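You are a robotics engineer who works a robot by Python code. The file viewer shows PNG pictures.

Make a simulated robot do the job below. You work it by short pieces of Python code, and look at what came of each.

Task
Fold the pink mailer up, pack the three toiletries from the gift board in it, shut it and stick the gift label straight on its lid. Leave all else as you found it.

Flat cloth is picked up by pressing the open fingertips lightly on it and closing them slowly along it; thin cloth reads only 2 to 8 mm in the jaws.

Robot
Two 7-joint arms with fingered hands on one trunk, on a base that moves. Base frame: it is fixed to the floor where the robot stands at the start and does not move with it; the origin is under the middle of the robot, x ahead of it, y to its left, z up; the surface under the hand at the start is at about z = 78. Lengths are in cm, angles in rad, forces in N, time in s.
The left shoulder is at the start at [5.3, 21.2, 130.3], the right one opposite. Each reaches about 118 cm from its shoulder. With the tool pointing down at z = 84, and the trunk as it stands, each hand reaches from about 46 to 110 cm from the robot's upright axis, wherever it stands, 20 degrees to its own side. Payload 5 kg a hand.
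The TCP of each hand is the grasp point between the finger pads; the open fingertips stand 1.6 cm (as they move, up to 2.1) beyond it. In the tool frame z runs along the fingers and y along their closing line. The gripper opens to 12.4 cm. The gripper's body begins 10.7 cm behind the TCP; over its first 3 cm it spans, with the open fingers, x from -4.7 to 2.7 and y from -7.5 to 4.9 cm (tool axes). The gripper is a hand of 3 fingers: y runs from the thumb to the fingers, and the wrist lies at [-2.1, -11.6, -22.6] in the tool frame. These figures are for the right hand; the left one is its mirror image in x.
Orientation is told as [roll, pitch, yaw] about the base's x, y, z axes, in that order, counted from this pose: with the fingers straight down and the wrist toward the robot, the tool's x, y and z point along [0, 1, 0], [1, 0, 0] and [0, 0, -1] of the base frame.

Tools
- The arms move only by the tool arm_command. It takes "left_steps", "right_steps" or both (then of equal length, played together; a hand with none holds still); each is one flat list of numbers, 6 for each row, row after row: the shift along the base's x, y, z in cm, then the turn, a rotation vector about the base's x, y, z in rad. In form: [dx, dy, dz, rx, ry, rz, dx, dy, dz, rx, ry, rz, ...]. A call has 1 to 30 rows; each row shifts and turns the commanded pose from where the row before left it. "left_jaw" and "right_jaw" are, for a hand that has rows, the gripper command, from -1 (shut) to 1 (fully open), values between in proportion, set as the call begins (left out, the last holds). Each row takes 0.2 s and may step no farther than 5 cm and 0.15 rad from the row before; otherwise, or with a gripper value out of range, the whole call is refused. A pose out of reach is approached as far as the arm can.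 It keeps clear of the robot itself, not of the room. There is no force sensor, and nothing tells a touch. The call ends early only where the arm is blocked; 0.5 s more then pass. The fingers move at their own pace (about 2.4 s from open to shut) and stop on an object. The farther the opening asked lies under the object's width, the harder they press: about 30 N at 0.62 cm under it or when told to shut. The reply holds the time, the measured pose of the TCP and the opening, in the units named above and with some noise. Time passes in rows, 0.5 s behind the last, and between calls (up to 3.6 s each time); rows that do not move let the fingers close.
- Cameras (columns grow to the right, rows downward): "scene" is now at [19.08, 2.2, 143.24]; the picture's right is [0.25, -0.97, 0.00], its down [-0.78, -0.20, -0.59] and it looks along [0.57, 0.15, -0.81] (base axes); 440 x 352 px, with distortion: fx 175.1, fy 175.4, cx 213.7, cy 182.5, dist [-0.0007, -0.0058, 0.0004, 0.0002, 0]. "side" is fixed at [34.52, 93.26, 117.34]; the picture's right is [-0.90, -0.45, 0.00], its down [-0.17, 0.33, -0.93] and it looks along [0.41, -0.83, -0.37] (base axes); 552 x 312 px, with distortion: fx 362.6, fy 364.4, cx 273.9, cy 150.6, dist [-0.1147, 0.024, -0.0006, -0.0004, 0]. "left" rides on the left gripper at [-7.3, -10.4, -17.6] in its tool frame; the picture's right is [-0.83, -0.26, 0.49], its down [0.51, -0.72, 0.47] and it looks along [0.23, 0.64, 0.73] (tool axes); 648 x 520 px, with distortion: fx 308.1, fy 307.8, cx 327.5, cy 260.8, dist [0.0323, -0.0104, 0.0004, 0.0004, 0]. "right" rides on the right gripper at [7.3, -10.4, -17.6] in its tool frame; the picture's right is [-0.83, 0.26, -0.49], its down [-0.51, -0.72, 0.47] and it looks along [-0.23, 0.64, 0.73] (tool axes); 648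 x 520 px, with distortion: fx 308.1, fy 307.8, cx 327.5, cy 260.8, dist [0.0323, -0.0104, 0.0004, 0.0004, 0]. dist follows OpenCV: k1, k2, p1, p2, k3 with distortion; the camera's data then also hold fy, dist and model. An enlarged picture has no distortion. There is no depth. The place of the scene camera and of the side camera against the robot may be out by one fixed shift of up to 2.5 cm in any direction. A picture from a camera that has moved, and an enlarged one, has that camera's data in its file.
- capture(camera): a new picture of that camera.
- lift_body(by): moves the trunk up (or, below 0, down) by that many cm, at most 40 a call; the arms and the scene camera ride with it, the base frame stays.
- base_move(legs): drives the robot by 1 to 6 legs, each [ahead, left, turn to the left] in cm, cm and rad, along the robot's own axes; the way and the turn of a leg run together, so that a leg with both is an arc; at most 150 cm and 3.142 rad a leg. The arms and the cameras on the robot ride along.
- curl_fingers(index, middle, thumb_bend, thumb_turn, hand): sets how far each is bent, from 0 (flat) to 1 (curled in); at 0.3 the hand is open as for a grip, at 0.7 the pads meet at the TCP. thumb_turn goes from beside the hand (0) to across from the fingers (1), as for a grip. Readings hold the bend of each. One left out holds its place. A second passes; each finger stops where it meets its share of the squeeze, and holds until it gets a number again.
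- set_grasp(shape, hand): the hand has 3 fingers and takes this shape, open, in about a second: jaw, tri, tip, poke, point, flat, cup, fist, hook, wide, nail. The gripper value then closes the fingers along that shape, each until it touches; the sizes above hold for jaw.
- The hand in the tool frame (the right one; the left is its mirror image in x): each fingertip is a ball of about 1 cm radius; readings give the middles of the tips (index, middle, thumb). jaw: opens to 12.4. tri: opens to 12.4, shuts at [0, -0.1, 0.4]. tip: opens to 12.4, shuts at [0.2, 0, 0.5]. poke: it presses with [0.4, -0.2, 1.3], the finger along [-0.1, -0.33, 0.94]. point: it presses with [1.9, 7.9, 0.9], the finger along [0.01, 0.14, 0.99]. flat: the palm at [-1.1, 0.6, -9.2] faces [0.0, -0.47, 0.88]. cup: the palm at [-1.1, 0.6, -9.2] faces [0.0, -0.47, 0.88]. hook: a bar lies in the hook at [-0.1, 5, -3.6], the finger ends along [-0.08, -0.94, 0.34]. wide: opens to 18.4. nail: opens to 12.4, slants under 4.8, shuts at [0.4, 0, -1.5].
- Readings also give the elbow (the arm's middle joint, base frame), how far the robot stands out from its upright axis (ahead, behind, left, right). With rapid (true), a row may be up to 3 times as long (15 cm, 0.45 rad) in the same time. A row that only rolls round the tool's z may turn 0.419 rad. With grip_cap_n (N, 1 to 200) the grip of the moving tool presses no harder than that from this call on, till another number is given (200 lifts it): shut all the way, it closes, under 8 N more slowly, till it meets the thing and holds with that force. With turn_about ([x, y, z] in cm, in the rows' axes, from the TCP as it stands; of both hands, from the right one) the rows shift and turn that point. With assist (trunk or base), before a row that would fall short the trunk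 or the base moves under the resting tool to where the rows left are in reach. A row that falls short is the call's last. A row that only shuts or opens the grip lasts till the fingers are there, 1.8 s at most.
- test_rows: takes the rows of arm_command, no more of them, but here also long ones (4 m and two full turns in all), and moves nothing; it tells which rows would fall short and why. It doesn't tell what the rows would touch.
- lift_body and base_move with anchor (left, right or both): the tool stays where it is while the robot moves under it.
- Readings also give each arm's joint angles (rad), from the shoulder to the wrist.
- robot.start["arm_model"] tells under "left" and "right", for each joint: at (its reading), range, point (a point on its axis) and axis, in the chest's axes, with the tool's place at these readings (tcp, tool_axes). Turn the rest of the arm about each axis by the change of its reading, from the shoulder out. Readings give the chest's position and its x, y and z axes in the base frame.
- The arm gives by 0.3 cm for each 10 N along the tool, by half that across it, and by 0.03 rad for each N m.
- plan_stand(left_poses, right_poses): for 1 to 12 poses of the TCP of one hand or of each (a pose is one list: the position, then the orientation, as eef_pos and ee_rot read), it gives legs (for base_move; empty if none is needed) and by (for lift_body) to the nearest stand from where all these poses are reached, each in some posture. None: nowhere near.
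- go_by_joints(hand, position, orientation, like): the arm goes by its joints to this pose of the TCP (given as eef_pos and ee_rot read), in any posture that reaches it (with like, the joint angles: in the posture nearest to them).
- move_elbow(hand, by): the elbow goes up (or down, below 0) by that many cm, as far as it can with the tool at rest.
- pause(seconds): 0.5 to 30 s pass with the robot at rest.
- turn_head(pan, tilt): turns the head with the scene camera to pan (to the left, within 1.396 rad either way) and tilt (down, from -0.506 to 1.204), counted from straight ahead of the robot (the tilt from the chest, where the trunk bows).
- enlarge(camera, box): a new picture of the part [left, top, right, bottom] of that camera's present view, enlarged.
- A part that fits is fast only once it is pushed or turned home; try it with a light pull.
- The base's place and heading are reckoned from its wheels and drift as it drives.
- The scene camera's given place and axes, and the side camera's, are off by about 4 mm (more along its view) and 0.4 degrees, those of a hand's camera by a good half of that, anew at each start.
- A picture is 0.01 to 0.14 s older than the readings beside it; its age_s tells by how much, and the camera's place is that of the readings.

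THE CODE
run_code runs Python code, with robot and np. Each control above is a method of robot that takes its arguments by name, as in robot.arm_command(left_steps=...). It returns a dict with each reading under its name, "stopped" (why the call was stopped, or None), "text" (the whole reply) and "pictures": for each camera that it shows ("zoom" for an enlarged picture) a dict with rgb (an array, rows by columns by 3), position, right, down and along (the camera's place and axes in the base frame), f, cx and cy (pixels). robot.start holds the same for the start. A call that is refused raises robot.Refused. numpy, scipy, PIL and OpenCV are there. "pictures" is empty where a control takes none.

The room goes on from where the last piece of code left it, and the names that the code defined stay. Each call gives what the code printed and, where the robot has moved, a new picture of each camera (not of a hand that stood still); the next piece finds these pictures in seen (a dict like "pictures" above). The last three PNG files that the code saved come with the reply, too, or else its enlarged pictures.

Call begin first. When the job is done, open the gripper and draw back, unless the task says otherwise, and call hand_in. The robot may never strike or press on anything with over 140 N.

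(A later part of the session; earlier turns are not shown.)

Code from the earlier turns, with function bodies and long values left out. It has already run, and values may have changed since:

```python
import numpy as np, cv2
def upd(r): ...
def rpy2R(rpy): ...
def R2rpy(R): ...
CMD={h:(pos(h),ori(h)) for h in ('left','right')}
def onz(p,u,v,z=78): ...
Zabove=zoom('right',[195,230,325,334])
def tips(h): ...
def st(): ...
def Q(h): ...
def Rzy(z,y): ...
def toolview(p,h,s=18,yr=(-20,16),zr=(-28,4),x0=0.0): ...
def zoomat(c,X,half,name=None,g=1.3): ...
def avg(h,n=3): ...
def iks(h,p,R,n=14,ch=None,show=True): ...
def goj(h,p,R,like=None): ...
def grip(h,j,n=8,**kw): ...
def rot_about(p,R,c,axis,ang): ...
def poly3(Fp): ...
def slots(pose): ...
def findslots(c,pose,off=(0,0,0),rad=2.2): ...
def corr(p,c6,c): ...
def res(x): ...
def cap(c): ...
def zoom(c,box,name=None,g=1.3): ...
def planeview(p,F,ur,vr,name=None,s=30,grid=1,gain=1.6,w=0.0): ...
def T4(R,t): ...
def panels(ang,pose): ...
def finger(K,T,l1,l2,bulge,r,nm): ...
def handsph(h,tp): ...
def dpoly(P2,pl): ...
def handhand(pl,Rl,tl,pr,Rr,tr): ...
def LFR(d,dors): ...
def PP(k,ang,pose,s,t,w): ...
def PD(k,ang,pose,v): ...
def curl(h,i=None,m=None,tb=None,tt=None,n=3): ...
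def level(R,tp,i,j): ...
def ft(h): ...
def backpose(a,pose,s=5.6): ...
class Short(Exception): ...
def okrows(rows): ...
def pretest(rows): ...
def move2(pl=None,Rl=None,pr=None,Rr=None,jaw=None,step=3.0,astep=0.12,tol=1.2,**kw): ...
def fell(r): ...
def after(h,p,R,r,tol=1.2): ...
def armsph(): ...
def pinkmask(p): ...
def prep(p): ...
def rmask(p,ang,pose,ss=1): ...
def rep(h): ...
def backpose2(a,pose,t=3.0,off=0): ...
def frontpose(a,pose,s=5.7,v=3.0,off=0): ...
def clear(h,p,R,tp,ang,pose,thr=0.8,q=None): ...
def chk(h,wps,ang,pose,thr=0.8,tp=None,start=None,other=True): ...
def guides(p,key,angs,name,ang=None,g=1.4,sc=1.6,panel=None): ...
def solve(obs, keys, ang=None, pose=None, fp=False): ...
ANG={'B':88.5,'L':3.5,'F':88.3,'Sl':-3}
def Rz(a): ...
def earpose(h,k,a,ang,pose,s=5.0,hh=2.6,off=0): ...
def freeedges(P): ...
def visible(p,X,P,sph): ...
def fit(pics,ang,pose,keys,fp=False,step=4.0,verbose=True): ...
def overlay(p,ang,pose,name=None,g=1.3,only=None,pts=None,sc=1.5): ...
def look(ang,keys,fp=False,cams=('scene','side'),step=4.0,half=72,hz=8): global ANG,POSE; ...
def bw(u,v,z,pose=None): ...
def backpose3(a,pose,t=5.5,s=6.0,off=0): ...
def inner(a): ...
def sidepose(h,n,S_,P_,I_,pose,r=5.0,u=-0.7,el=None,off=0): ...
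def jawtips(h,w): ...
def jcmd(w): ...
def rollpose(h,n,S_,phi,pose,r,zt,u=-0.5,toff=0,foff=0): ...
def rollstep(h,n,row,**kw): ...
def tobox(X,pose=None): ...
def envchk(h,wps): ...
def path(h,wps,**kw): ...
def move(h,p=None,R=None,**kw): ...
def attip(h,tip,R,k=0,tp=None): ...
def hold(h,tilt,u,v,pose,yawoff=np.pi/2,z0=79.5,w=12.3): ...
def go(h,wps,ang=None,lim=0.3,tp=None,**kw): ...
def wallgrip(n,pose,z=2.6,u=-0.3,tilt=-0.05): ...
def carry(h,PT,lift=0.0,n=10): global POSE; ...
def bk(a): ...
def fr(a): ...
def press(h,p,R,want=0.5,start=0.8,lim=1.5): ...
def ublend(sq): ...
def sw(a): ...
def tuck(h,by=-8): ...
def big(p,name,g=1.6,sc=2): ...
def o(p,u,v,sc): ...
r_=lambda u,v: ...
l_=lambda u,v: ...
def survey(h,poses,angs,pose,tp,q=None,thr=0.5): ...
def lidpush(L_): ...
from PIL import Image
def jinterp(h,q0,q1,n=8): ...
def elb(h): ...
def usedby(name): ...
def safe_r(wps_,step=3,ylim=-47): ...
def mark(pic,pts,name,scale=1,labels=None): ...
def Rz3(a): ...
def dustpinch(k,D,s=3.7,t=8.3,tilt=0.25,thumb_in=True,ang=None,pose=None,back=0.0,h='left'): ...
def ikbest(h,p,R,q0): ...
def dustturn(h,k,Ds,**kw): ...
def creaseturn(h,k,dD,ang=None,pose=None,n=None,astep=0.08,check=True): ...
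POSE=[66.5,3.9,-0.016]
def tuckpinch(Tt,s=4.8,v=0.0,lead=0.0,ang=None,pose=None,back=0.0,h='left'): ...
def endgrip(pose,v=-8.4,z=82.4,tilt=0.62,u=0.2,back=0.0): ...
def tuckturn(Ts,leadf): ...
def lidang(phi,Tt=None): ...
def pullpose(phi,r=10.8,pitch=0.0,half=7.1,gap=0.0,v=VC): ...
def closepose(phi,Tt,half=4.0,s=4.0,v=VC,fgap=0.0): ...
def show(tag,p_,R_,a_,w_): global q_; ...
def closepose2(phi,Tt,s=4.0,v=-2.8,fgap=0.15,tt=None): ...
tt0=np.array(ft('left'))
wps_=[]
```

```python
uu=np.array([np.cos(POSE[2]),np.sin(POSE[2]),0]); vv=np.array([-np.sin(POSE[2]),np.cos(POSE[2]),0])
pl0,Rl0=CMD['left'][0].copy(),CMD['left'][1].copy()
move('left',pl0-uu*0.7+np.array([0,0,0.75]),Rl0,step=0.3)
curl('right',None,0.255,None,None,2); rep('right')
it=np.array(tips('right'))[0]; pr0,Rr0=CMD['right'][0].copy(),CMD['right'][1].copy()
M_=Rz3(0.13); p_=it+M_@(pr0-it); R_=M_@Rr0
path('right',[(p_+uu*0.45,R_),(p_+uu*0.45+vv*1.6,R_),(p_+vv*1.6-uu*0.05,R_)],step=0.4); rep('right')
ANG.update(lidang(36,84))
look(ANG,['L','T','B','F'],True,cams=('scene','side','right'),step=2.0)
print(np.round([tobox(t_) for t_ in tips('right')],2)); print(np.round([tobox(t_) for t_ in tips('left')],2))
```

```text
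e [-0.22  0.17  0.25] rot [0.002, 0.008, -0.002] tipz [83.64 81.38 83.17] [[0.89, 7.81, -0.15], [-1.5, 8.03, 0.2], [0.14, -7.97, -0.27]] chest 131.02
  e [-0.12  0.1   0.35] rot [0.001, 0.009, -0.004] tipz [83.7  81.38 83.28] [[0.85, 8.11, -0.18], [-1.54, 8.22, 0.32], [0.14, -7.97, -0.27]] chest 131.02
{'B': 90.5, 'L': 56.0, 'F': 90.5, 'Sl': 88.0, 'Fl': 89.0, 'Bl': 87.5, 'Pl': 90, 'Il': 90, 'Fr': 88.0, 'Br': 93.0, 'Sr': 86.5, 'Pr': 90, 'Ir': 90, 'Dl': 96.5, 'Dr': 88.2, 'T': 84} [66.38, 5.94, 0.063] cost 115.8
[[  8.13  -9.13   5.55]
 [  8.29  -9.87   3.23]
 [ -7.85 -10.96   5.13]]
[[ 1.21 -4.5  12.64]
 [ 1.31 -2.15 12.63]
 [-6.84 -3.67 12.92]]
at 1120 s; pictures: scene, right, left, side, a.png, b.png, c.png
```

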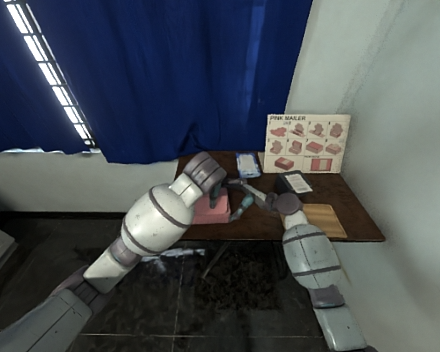

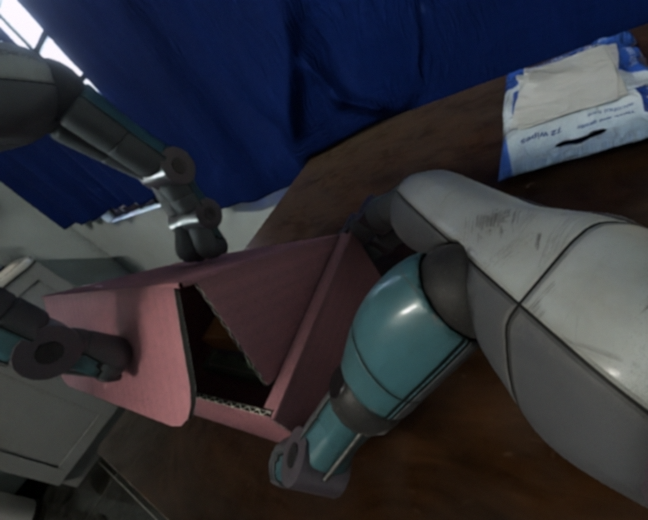

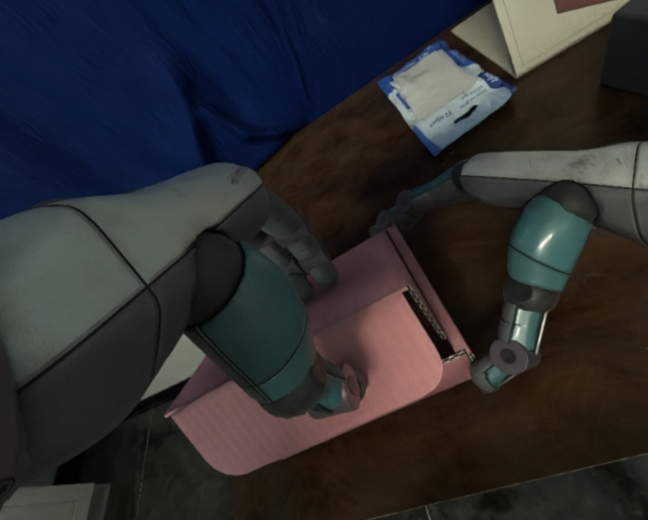

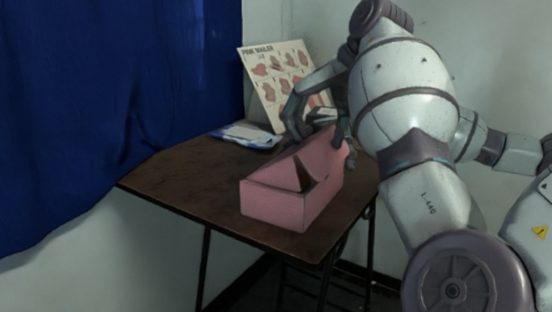

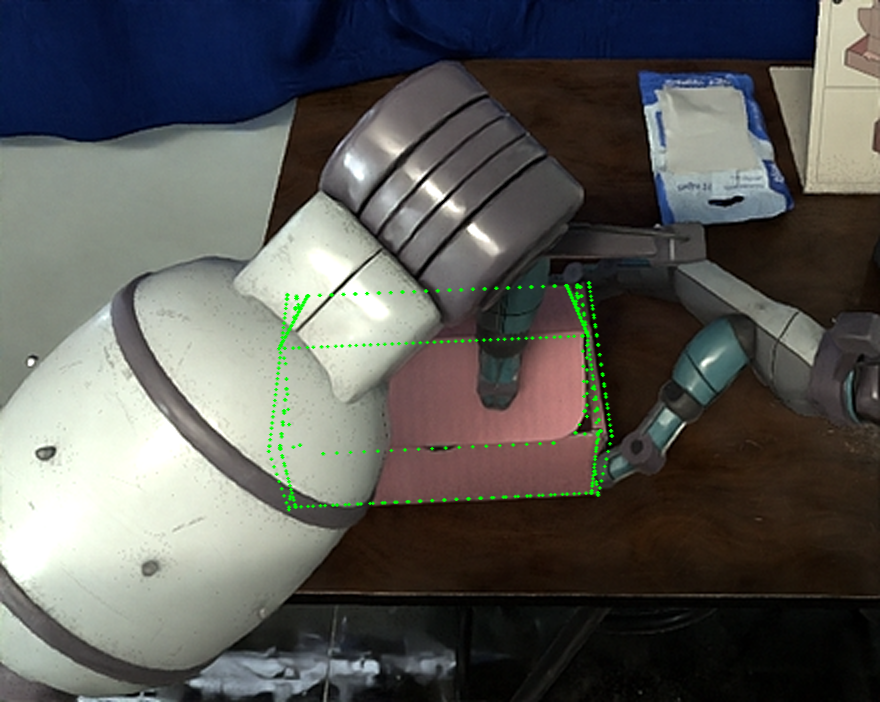

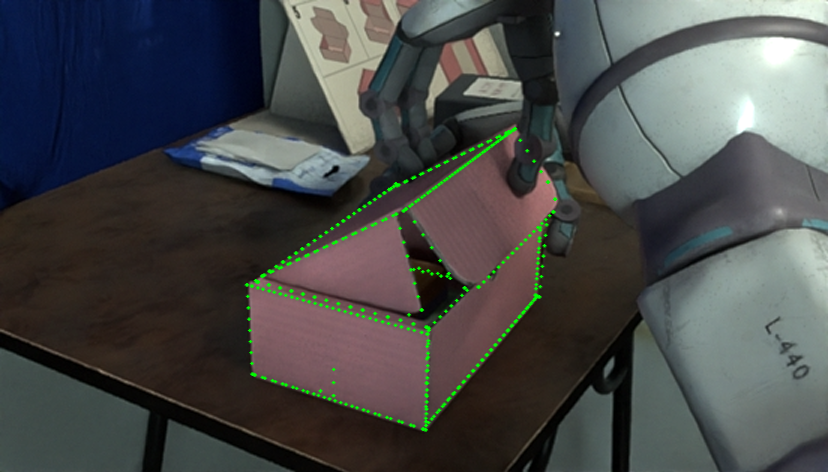

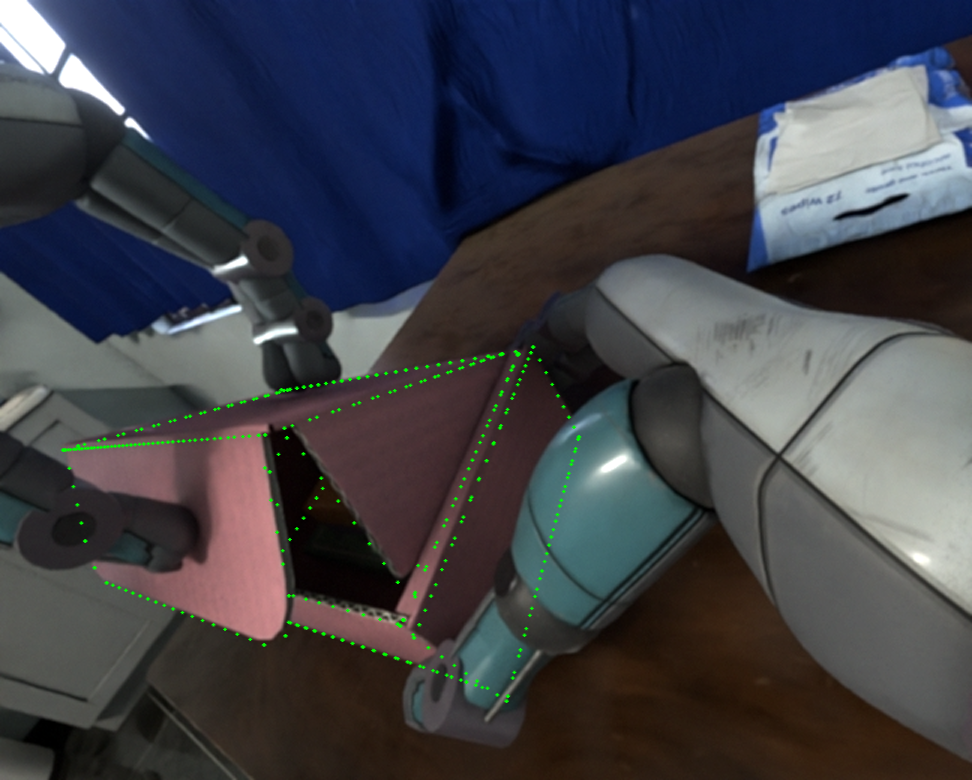

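```python
uu=np.array([np.cos(POSE[2]),np.sin(POSE[2]),0]); vv=np.array([-np.sin(POSE[2]),np.cos(POSE[2]),0])
move('right',CMD['right'][0]-uu*0.35,CMD['right'][1],step=0.3)
tt0=np.array(ft('left'))
wps_=[]
for phi,T_,s_1 in ((36,88,2.9),(36.5,93,2.9),(37,98,2.9),(37,103,3.0),(37,107,3.0),(37,111,3.1)):
    p_,R_,a_,r_1=closepose2(phi,T_,s=s_1,tt=tt0,fgap=0.15,v=-3.7); wps_.append((p_,R_))
path('left',wps_,step=0.3,astep=0.04); rep('left')
ANG.update(lidang(35,104))
def status():
    look(ANG,['L','T','B','F'],True,cams=('scene','side','right'),step=2.0)
    print('R',np.round([tobox(t_) for t_ in tips('right')],2).tolist()); print('L',np.round([tobox(t_) for t_ in tips('left')],2).tolist())
    print('phi',180-ANG['B']-ANG['L'],'tip',np.round(tobox(PP('T',ANG,POSE,6.75,0,-0.15)),2),'wall',np.round(tobox(PP('F',ANG,POSE,7.2,0,0.15)),2))
status()
Z2=zoomat('right',PP('T',ANG,POSE,6.75,-7,0),110,'c.png')
Z3=zoomat('side',PP('T',ANG,POSE,6.75,6,0),36,'a.png')
```

```text
e [-0.19 -0.07  0.12] rot [-0.004, 0.004, -0.003] tipz [90.31 90.29 90.67] [[-0.82, 3.85, 0.5], [1.53, 3.98, 0.5], [-0.05, -4.19, 0.38]] chest 131.02
{'B': 89.5, 'L': 57.5, 'F': 90.5, 'Sl': 88.0, 'Fl': 89.0, 'Bl': 87.5, 'Pl': 90, 'Il': 90, 'Fr': 88.0, 'Br': 93.0, 'Sr': 86.5, 'Pr': 90, 'Ir': 90, 'Dl': 96.5, 'Dr': 88.2, 'T': 100.0} [66.22, 6.02, 0.063] cost 116.7
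R [[8.01, -9.25, 5.51], [8.16, -9.98, 3.19], [-7.98, -11.09, 5.09]]
L [[2.29, -4.63, 12.16], [2.42, -2.28, 12.14], [-5.74, -3.84, 12.52]]
phi 33.0 tip [-6.91 -0.    8.15] wall [-6.41  0.    7.2 ]
at 1123 s; pictures: scene, right, left, side, b.png, c.png, a.png
```

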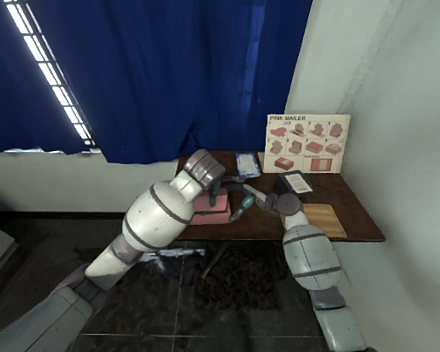

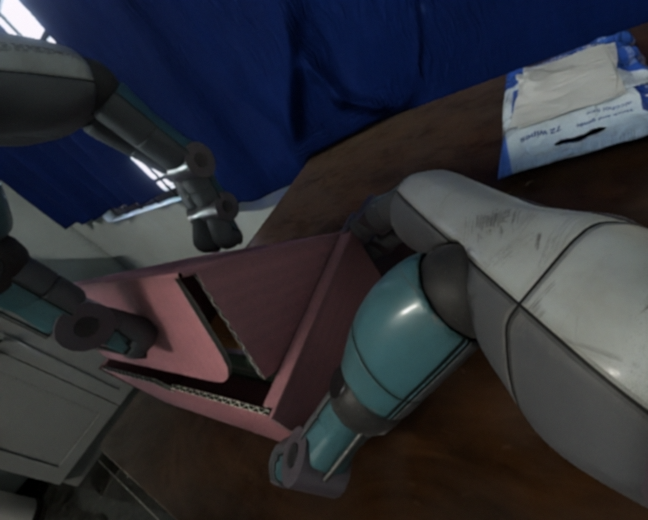

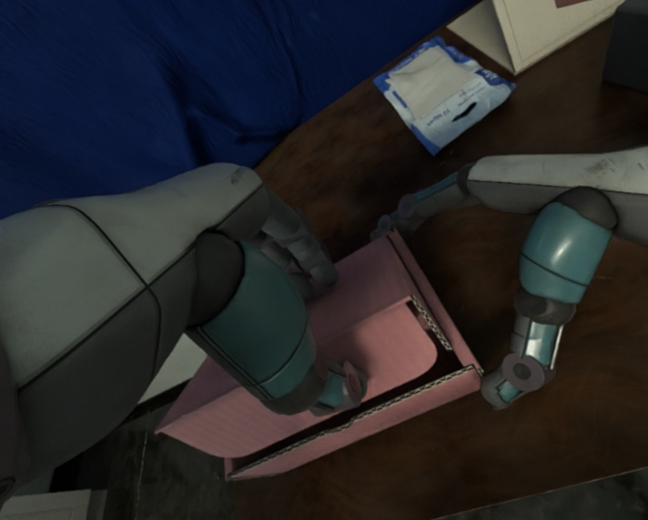

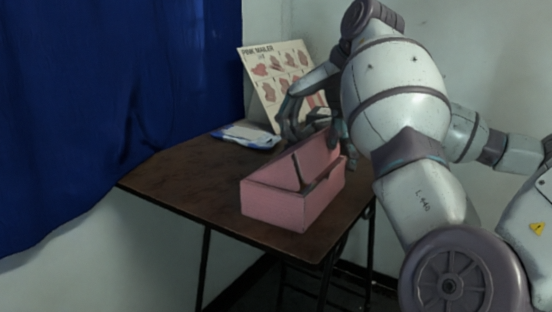

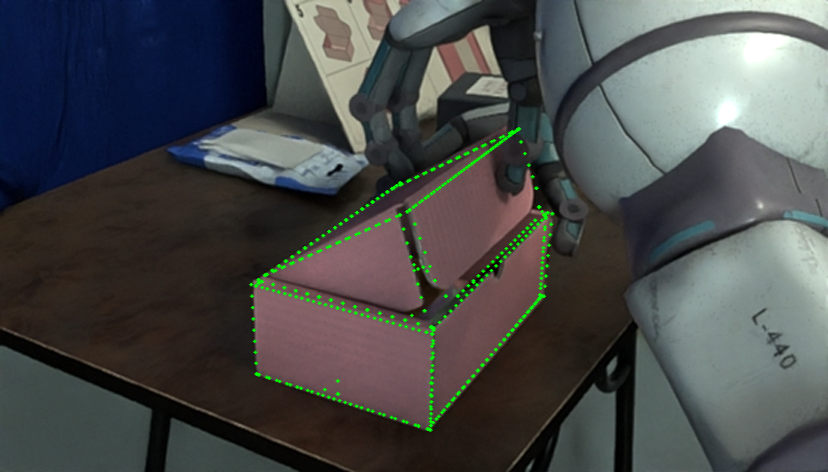

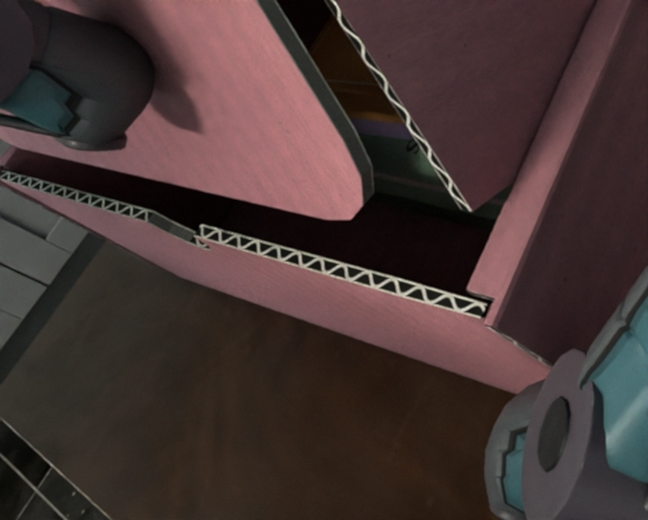

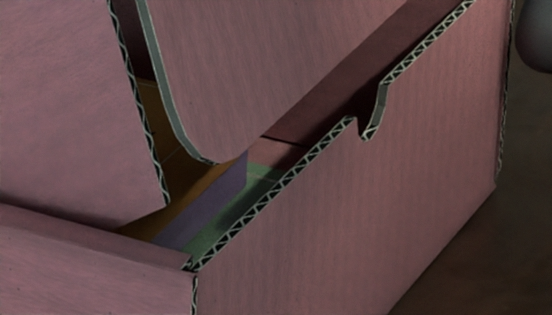

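```python
ANG.update(lidang(35,108))
look(ANG,['L','T'],False,cams=('scene','side','right'),step=1.0)
print('phi',180-ANG['B']-ANG['L'],'tip',np.round(tobox(PP('T',ANG,POSE,6.75,0,-0.15)),2),'wall',np.round(tobox(PP('F',ANG,POSE,7.2,0,0.15)),2))
# direct: planes through the tip edge and the wall edge seen by two cameras
def edge_uz(obs):
    rows=[];rhs=[]
    th=POSE[2]; uu=np.array([np.cos(th),np.sin(th),0]); vv=np.array([-np.sin(th),np.cos(th),0]); o_=bw(0,0,0)
    for pic,u_,v_ in obs:
        P1=onz(pic,u_,v_,85.0); P2=onz(pic,u_,v_,80.0); d=P2-P1
        n=np.cross(d,vv); n/=np.linalg.norm(n)
        rows.append([n@uu,n[2]]); rhs.append(n@(P1-o_))
    return np.linalg.lstsq(np.array(rows),np.array(rhs),rcond=None)[0]
print('tuck tip (u,z)',edge_uz([(Z2,330,219),(Z2,100,169),(Z3,245,153),(Z3,400,24)]))
print('wall top inner (u,z)',edge_uz([(Z2,440,292),(Z2,100,194),(Z3,215,240),(Z3,420,40)]))
```

```text
{'B': 89.5, 'L': 57.5, 'F': 90.5, 'Sl': 88.0, 'Fl': 89.0, 'Bl': 87.5, 'Pl': 90, 'Il': 90, 'Fr': 88.0, 'Br': 93.0, 'Sr': 86.5, 'Pr': 90, 'Ir': 90, 'Dl': 96.5, 'Dr': 88.2, 'T': 100.0} [66.22, 6.02, 0.063] cost 112.7
phi 33.0 tip [-6.91 -0.    8.15] wall [-6.41  0.    7.2 ]
tuck tip (u,z) [-5.96  7.94]
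wall top inner (u,z) [-6.47  7.24]
at 1123 s; pictures: a.png, b.png, c.png
```

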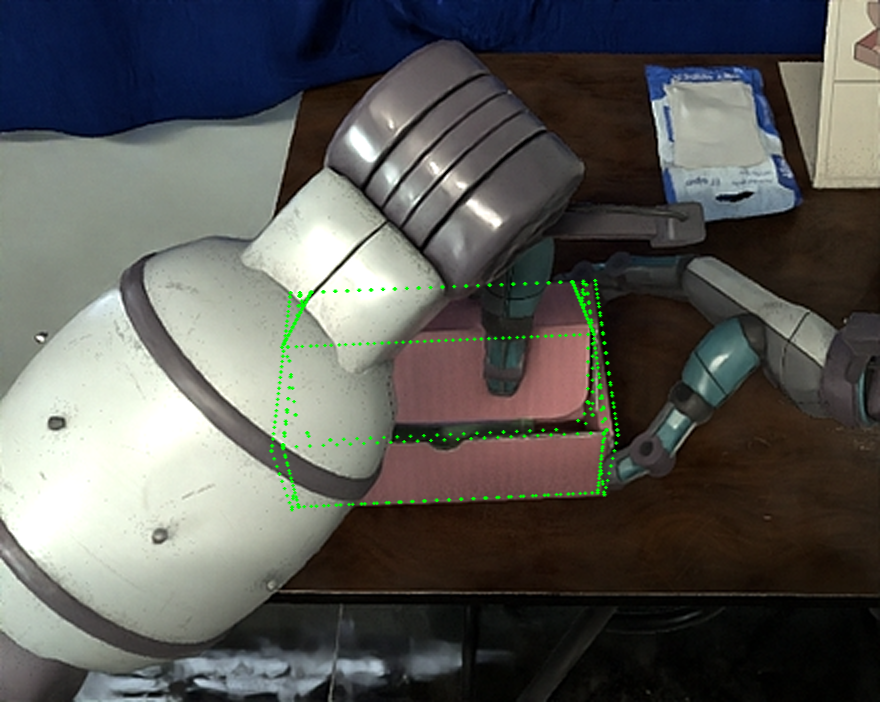

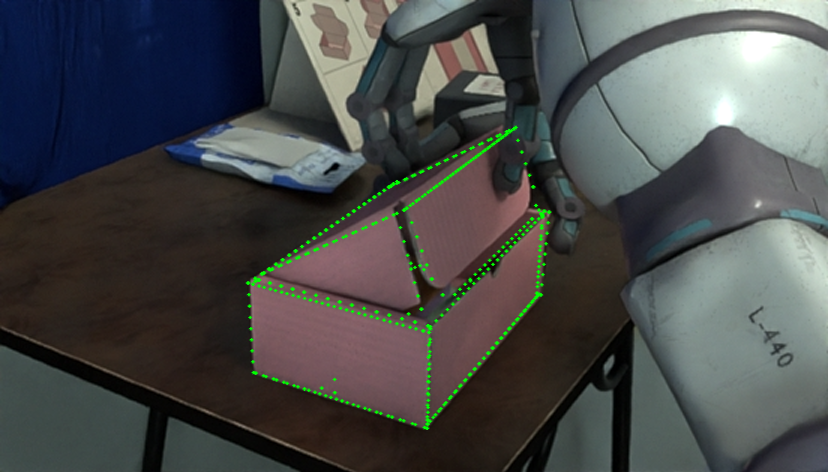

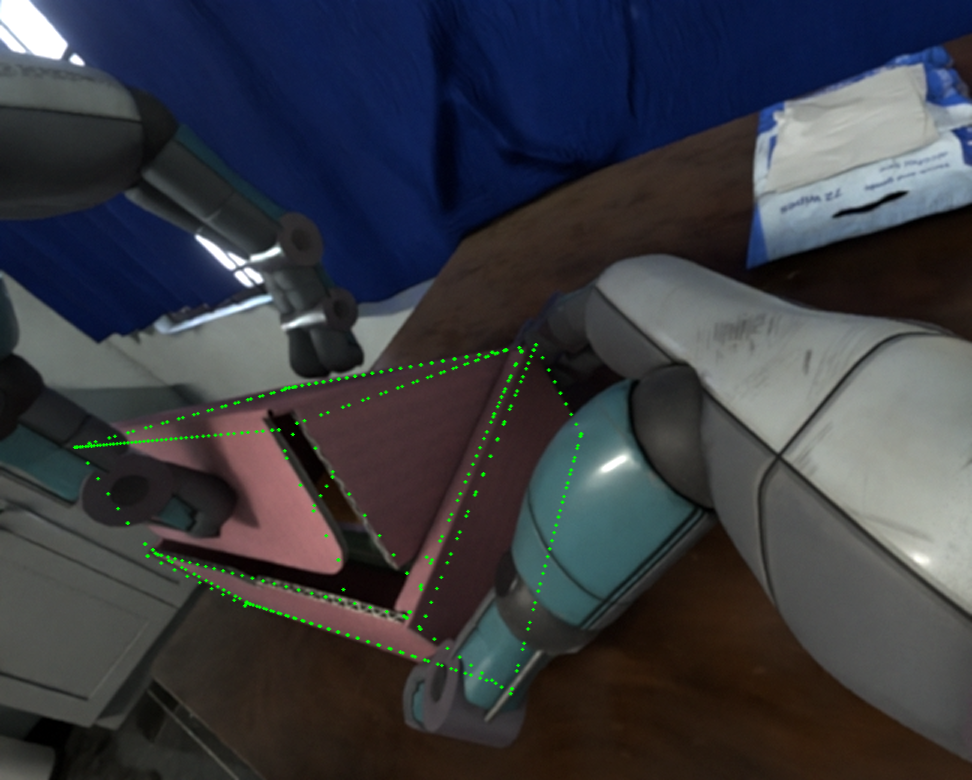

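```python
ANG.update(lidang(35.5,109))
creaseturn('left','L',14,n=5,astep=0.04)
print('L',np.round([tobox(t_) for t_ in tips('left')],2).tolist())
Z2=zoomat('right',PP('F',ANG,POSE,7.2,-6,0),130,'a.png')
Z3=zoomat('side',PP('F',ANG,POSE,7.2,4,0),50,'b.png')
Z1=zoomat('left',PP('F',ANG,POSE,7.2,-2,0),200,'c.png')
```

```text
hand-hand ('idx_tip', 'idx_tip', np.float64(5.3))
  e [-0.23 -0.11  0.13] rot [-0.004, 0.004, 0.002] tipz [89.17 89.18 87.51] [[-0.82, 3.85, 0.5], [1.53, 3.98, 0.5], [0.0, -4.1, 0.46]] chest 131.0
L [[1.22, -4.65, 11.02], [1.34, -2.3, 11.03], [-6.56, -3.85, 9.36]]
at 1125 s; pictures: scene, left, side, a.png, b.png, c.png
```

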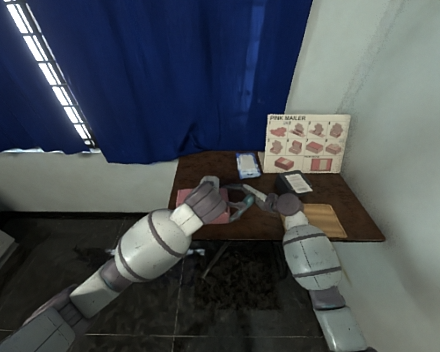

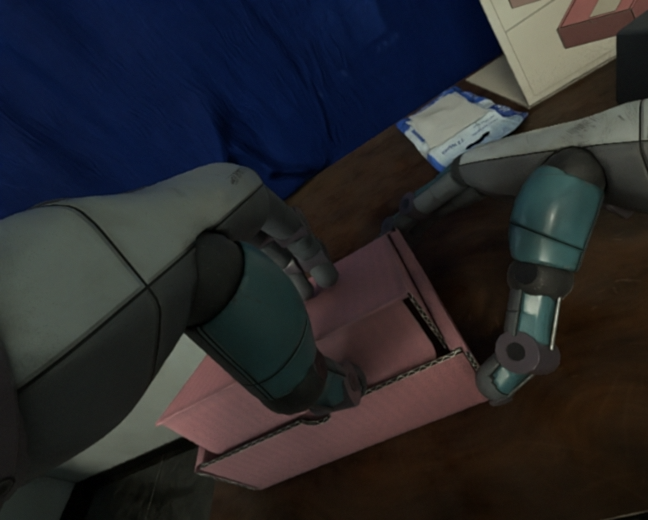

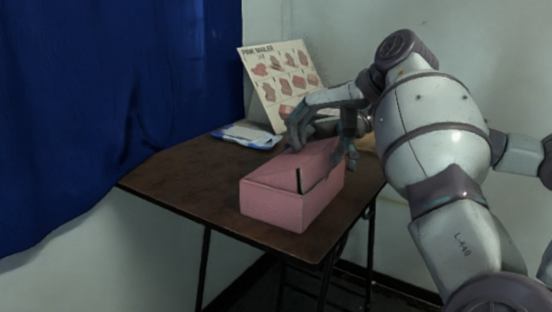

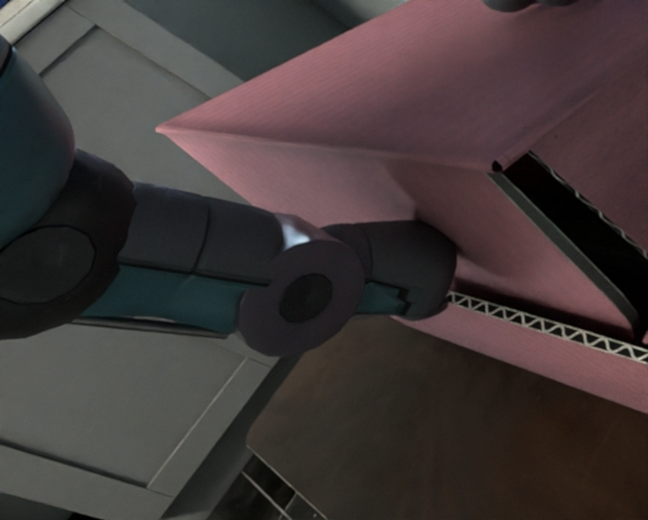

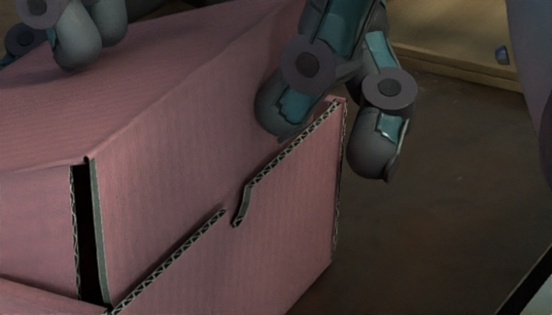

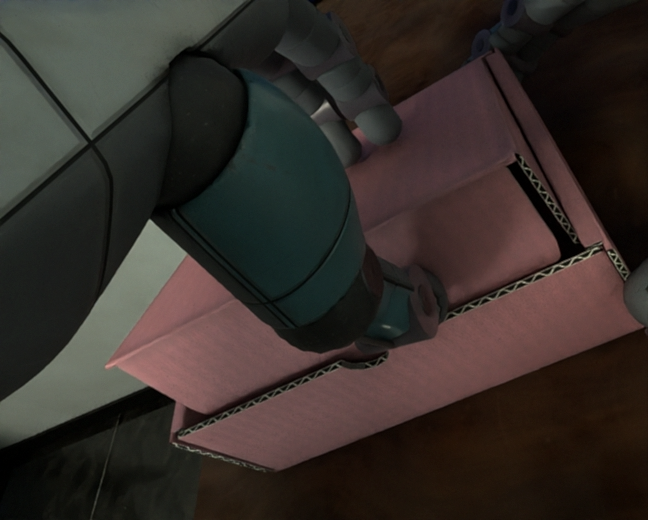

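```python
tt0=np.array(ft('left')); f_t=(tt0[0]+tt0[1])/2
def lidtouch(phi,r,v,pitch,gap=0.0,ft_=None):
    a=lidang(phi); ball=PP('L',a,POSE,r,v,-1.15-gap)
    R=Rz3(POSE[2])@rpy2R([0,pitch,0])
    return ball-R@(f_t if ft_ is None else ft_),R
print(np.round(R2rpy(CMD['left'][1]),2))
wps_=[lidtouch(21.5,7.0,-3.5,-0.19),lidtouch(20.5,7.5,-3.5,-0.1),lidtouch(18,7.7,-3.5,0.05),lidtouch(14,7.7,-3.5,0.15),lidtouch(10,7.7,-3.5,0.15)]
path('left',wps_,step=0.3,astep=0.04); rep('left')
ANG.update(lidang(10,95))
print('L',np.round([tobox(t_) for t_ in tips('left')],2).tolist())
Z3=zoomat('side',PP('F',ANG,POSE,7.2,4,0),70,'b.png')
Z1=zoomat('left',PP('F',ANG,POSE,7.2,-2,0),220,'c.png')
```

```text
[-0.   -0.22  0.06]
  e [-0.01 -0.22  0.1 ] rot [-0.006, -0.001, 0.001] tipz [88.02 87.98 89.42] [[-0.82, 3.85, 0.5], [1.58, 4.01, 0.5], [0.0, -4.15, 0.28]] chest 131.07
L [[-0.79, -4.89, 9.87], [-0.63, -2.49, 9.83], [-8.67, -4.07, 11.27]]
at 1129 s; pictures: scene, left, side, b.png, c.png
```

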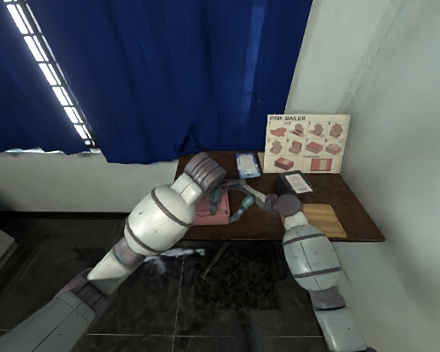

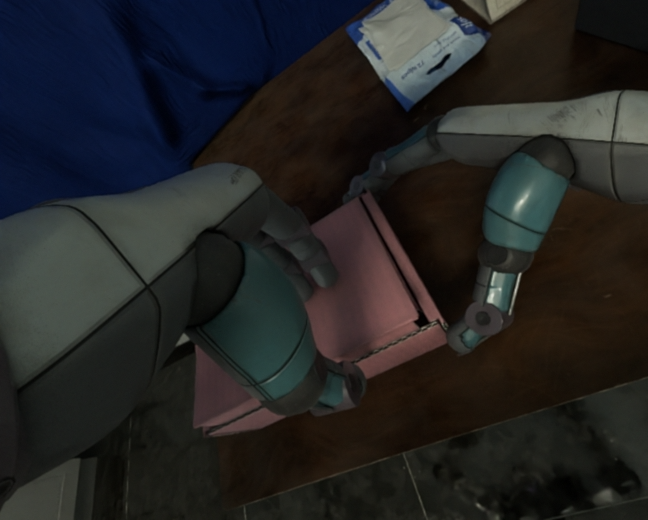

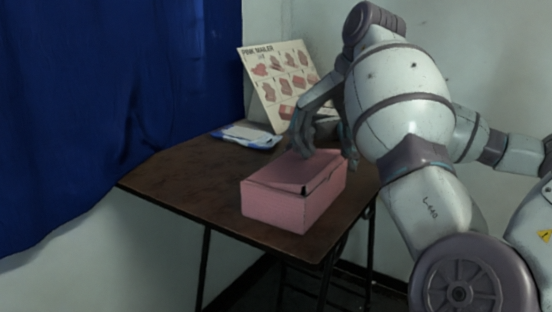

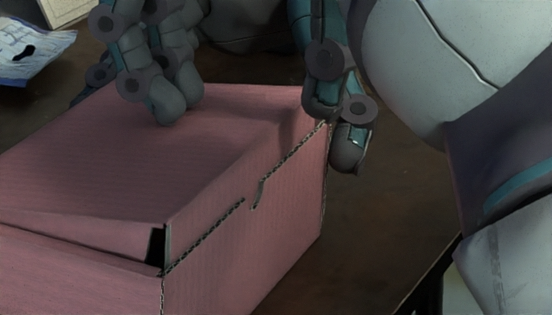

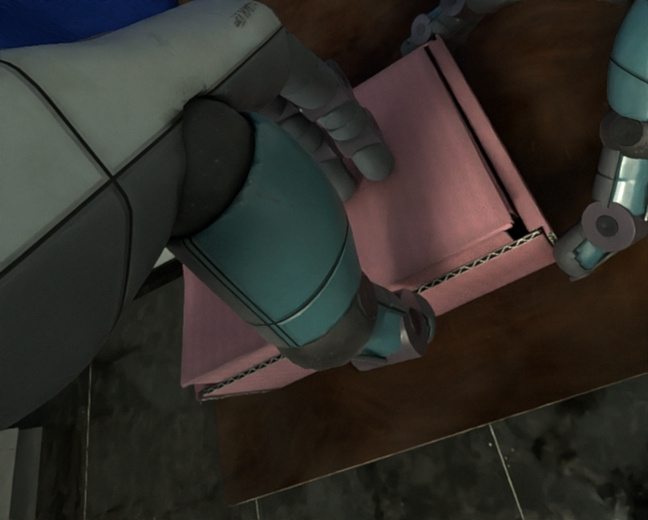

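```python
for ph_ in (6,3,1,-1):
    p_,R_=lidtouch(ph_,7.7,-3.5,0.15); move('left',p_,R_,step=0.25); rep('left')
Z3=zoomat('side',PP('F',ANG,POSE,7.2,4,0),70,'b.png')
Z1=zoomat('left',PP('F',ANG,POSE,7.2,-2,0),220,'c.png')
Z2=zoomat('right',PP('F',ANG,POSE,7.2,-6,0),170,'a.png')
```

```text
e [ 0.01 -0.18  0.14] rot [-0.005, -0.004, -0.0] tipz [87.55 87.53 88.93] [[-0.82, 3.85, 0.5], [1.56, 3.97, 0.49], [0.0, -4.15, 0.28]] chest 131.08
  e [-0.06 -0.09  0.3 ] rot [-0.006, -0.004, -0.001] tipz [87.31 87.29 88.69] [[-0.82, 3.85, 0.5], [1.57, 4.03, 0.48], [0.0, -4.15, 0.28]] chest 131.07
  e [-0.02 -0.19  0.07] rot [-0.007, -0.002, 0.0] tipz [86.8  86.75 88.2 ] [[-0.91, 3.94, 0.49], [1.54, 3.92, 0.53], [0.0, -4.15, 0.28]] chest 131.07
  e [-0.01 -0.2   0.21] rot [-0.007, -0.0, 0.0] tipz [86.67 86.61 88.07] [[-0.72, 4.07, 0.46], [1.54, 3.92, 0.53], [0.0, -4.15, 0.28]] chest 131.07
at 1133 s; pictures: scene, left, side, b.png, c.png, a.png
```

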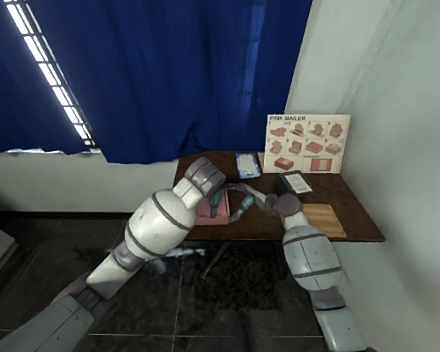

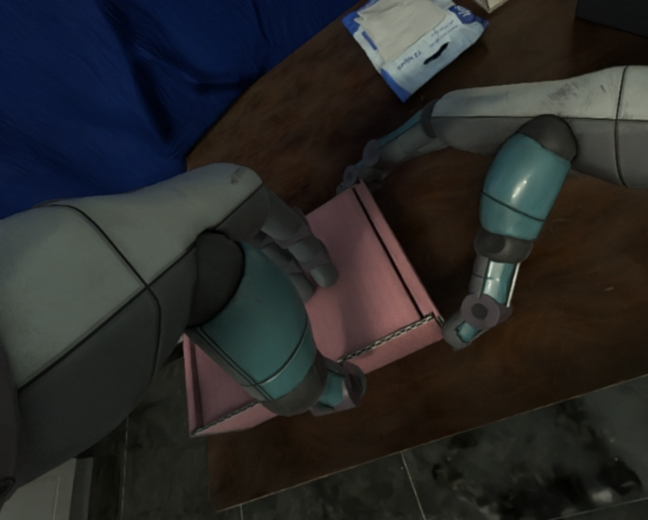

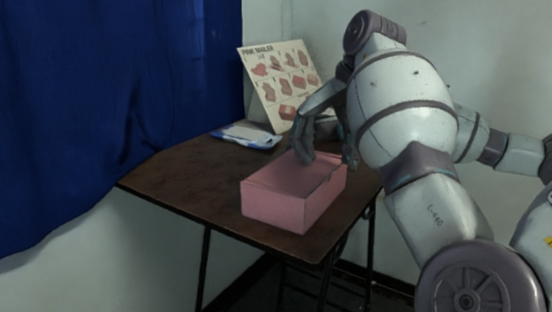

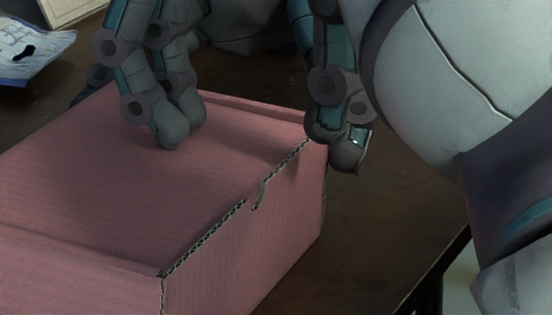

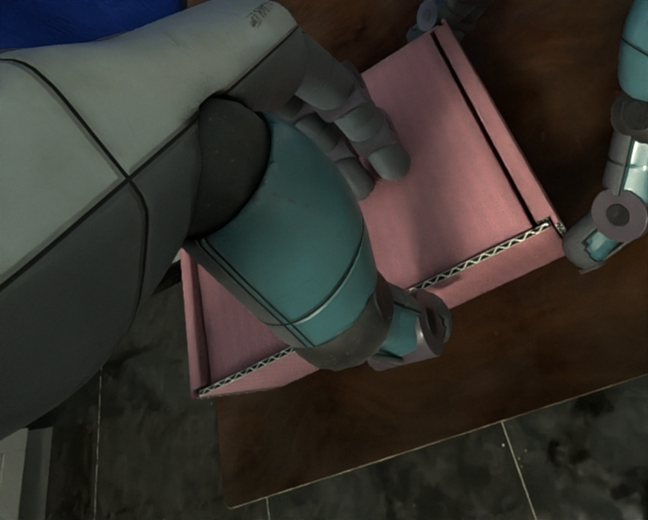

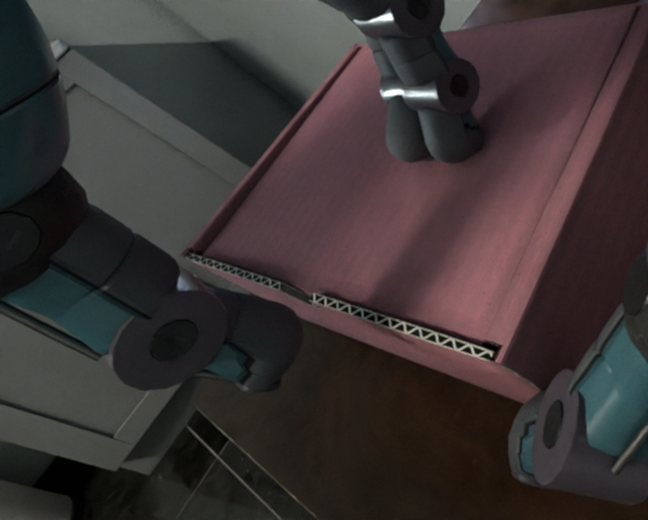

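```python
for ph_ in (-2.5,):
    p_,R_=lidtouch(ph_,7.7,-3.5,0.15); move('left',p_,R_,step=0.25); rep('left')
Z3=zoomat('side',PP('F',ANG,POSE,7.2,4,0),70,'c.png')
move('left',p_+np.array([0,0,1.5]),R_,step=0.5)
move('left',p_+np.array([0,0,7]),R_,step=1.5)
go('left',[(np.array([62,22,98.]),rpy2R([0,0,-0.8]))],step=3,tp=jawtips('left',6))
upd(robot.pause(seconds=2))
ANG.update(lidang(0,90))
look(ANG,['L','B','F'],True,cams=('scene','side'),step=1.0)
print('phi',180-ANG['B']-ANG['L'])
Z3=zoomat('side',bw(0,0,5),70,'b.png')
```

```text
e [ 0.02 -0.26  0.19] rot [-0.007, -0.002, 0.0] tipz [86.58 86.4  87.85] [[-0.77, 3.98, 0.35], [1.54, 3.92, 0.53], [0.0, -4.15, 0.28]] chest 131.08
{'B': 91.0, 'L': 95.0, 'F': 88.5, 'Sl': 88.0, 'Fl': 89.0, 'Bl': 87.5, 'Pl': 90, 'Il': 90, 'Fr': 88.0, 'Br': 93.0, 'Sr': 86.5, 'Pr': 90, 'Ir': 90, 'Dl': 96.5, 'Dr': 88.2, 'T': 90} [65.94, 6.34, 0.06] cost 35.0
phi -6.0
at 1140 s; pictures: scene, left, side, c.png, a.png, b.png
```

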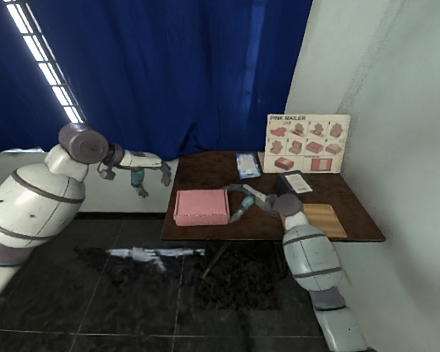

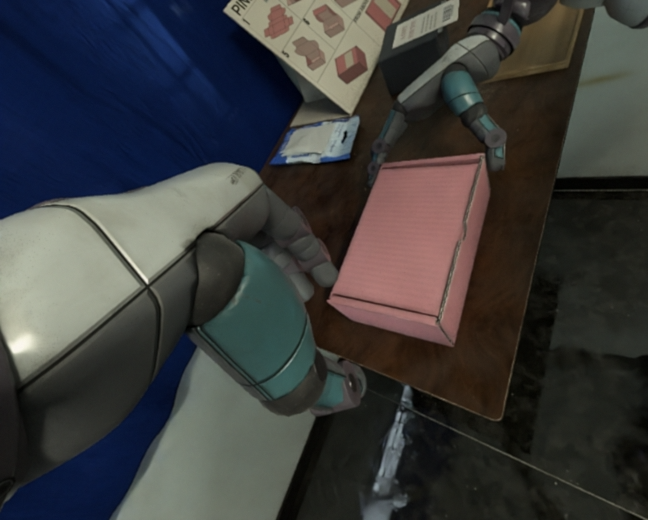

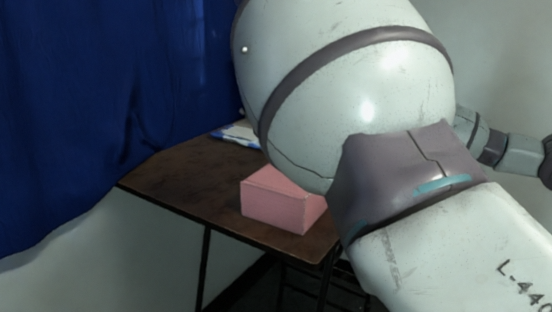

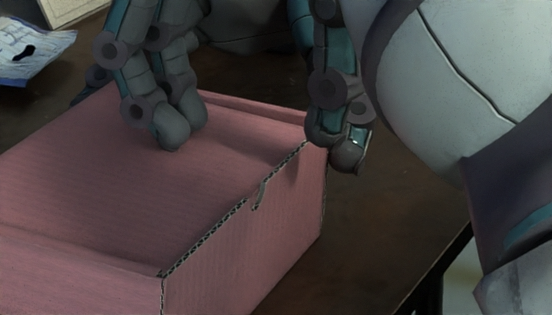

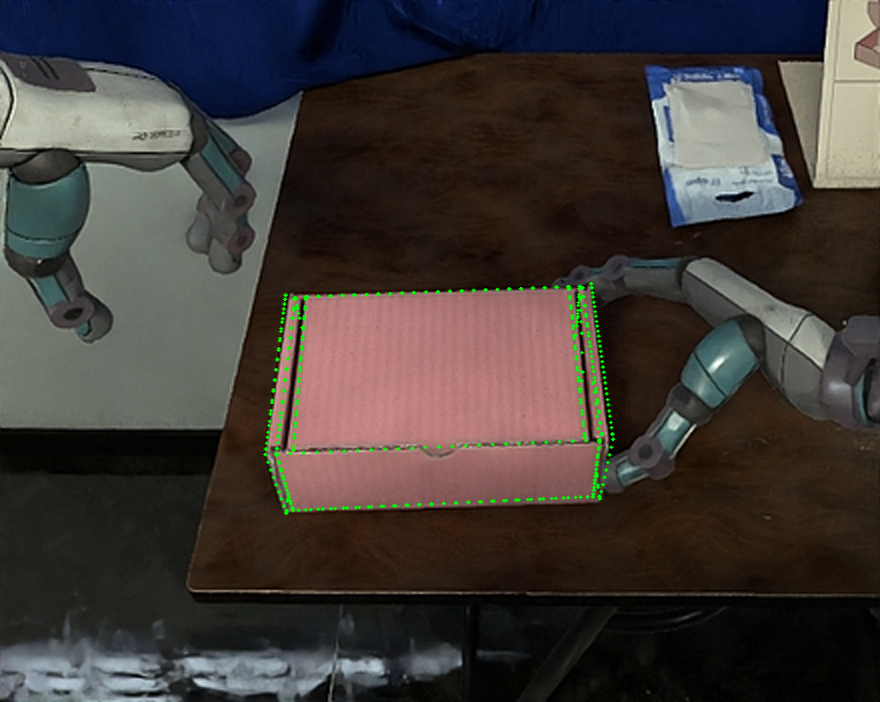

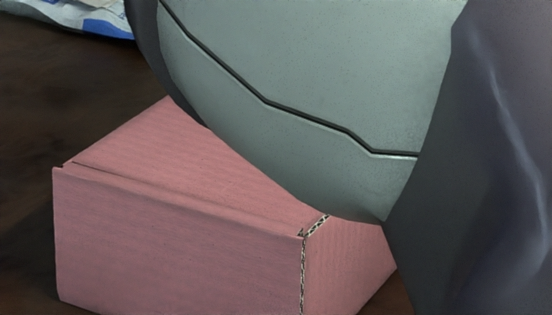

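```python
ANG.update({'B':90,'L':90,'F':89,'T':90,'Dl':92,'Dr':89})
uu=np.array([np.cos(POSE[2]),np.sin(POSE[2]),0]); vv=np.array([-np.sin(POSE[2]),np.cos(POSE[2]),0])
pr0,Rr0=CMD['right'][0].copy(),CMD['right'][1].copy()
path('right',[(pr0+uu*0.2-vv*1.0,Rr0),(pr0-vv*5+np.array([0,0,2.]),Rr0),(pr0-vv*7+np.array([-4,0,12.]),Rr0)],step=1.2)
upd(robot.set_grasp(shape='jaw',hand='right'))
look(ANG,['F'],True,cams=('scene','left','right'),step=1.0)
Z1=zoomat('left',bw(0,0,6),125,'a.png')
Z2=zoomat('right',bw(0,0,6),150,'b.png')
Zabove_img=Image.fromarray(Zabove['rgb']); Zabove_img.save('c.png')
st()
```

```text
{'B': 90, 'L': 90, 'F': 89, 'Sl': 88.0, 'Fl': 89.0, 'Bl': 87.5, 'Pl': 90, 'Il': 90, 'Fr': 88.0, 'Br': 93.0, 'Sr': 86.5, 'Pr': 90, 'Ir': 90, 'Dl': 92, 'Dr': 89, 'T': 90} [65.86, 6.14, 0.048] cost 88.3
left [62.01 21.75 98.16] [-0.01 -0.   -0.8 ] w 6.03 jaw bend [0.5, 0.51, 0.5, 1.0] elb [22.87 53.56 99.5 ] q [ 0.81  0.76 -0.31  2.09  1.09 -1.47 -0.12] 
   tips [[64.22, 18.33, 97.73], [65.84, 19.99, 97.63], [59.12, 24.73, 97.88]]
right [ 63.01 -11.18  94.85] [1.05 0.01 0.15] w 11.45 jaw bend [0.31, 0.3, 0.35, 0.97] elb [ 14.8  -38.94  87.02] q [ 0.49  0.39 -0.02  1.96  1.25 -1.2   0.47] 
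   tips [[69.96, -9.37, 95.42], [70.12, -10.53, 93.21], [55.85, -12.12, 94.84]]
t 1144.2 base [-5.45, 32.6, -0.112] chest [  3.18   0.09 130.92]
at 1148 s; pictures: scene, right, side, a.png, b.png, c.png
```

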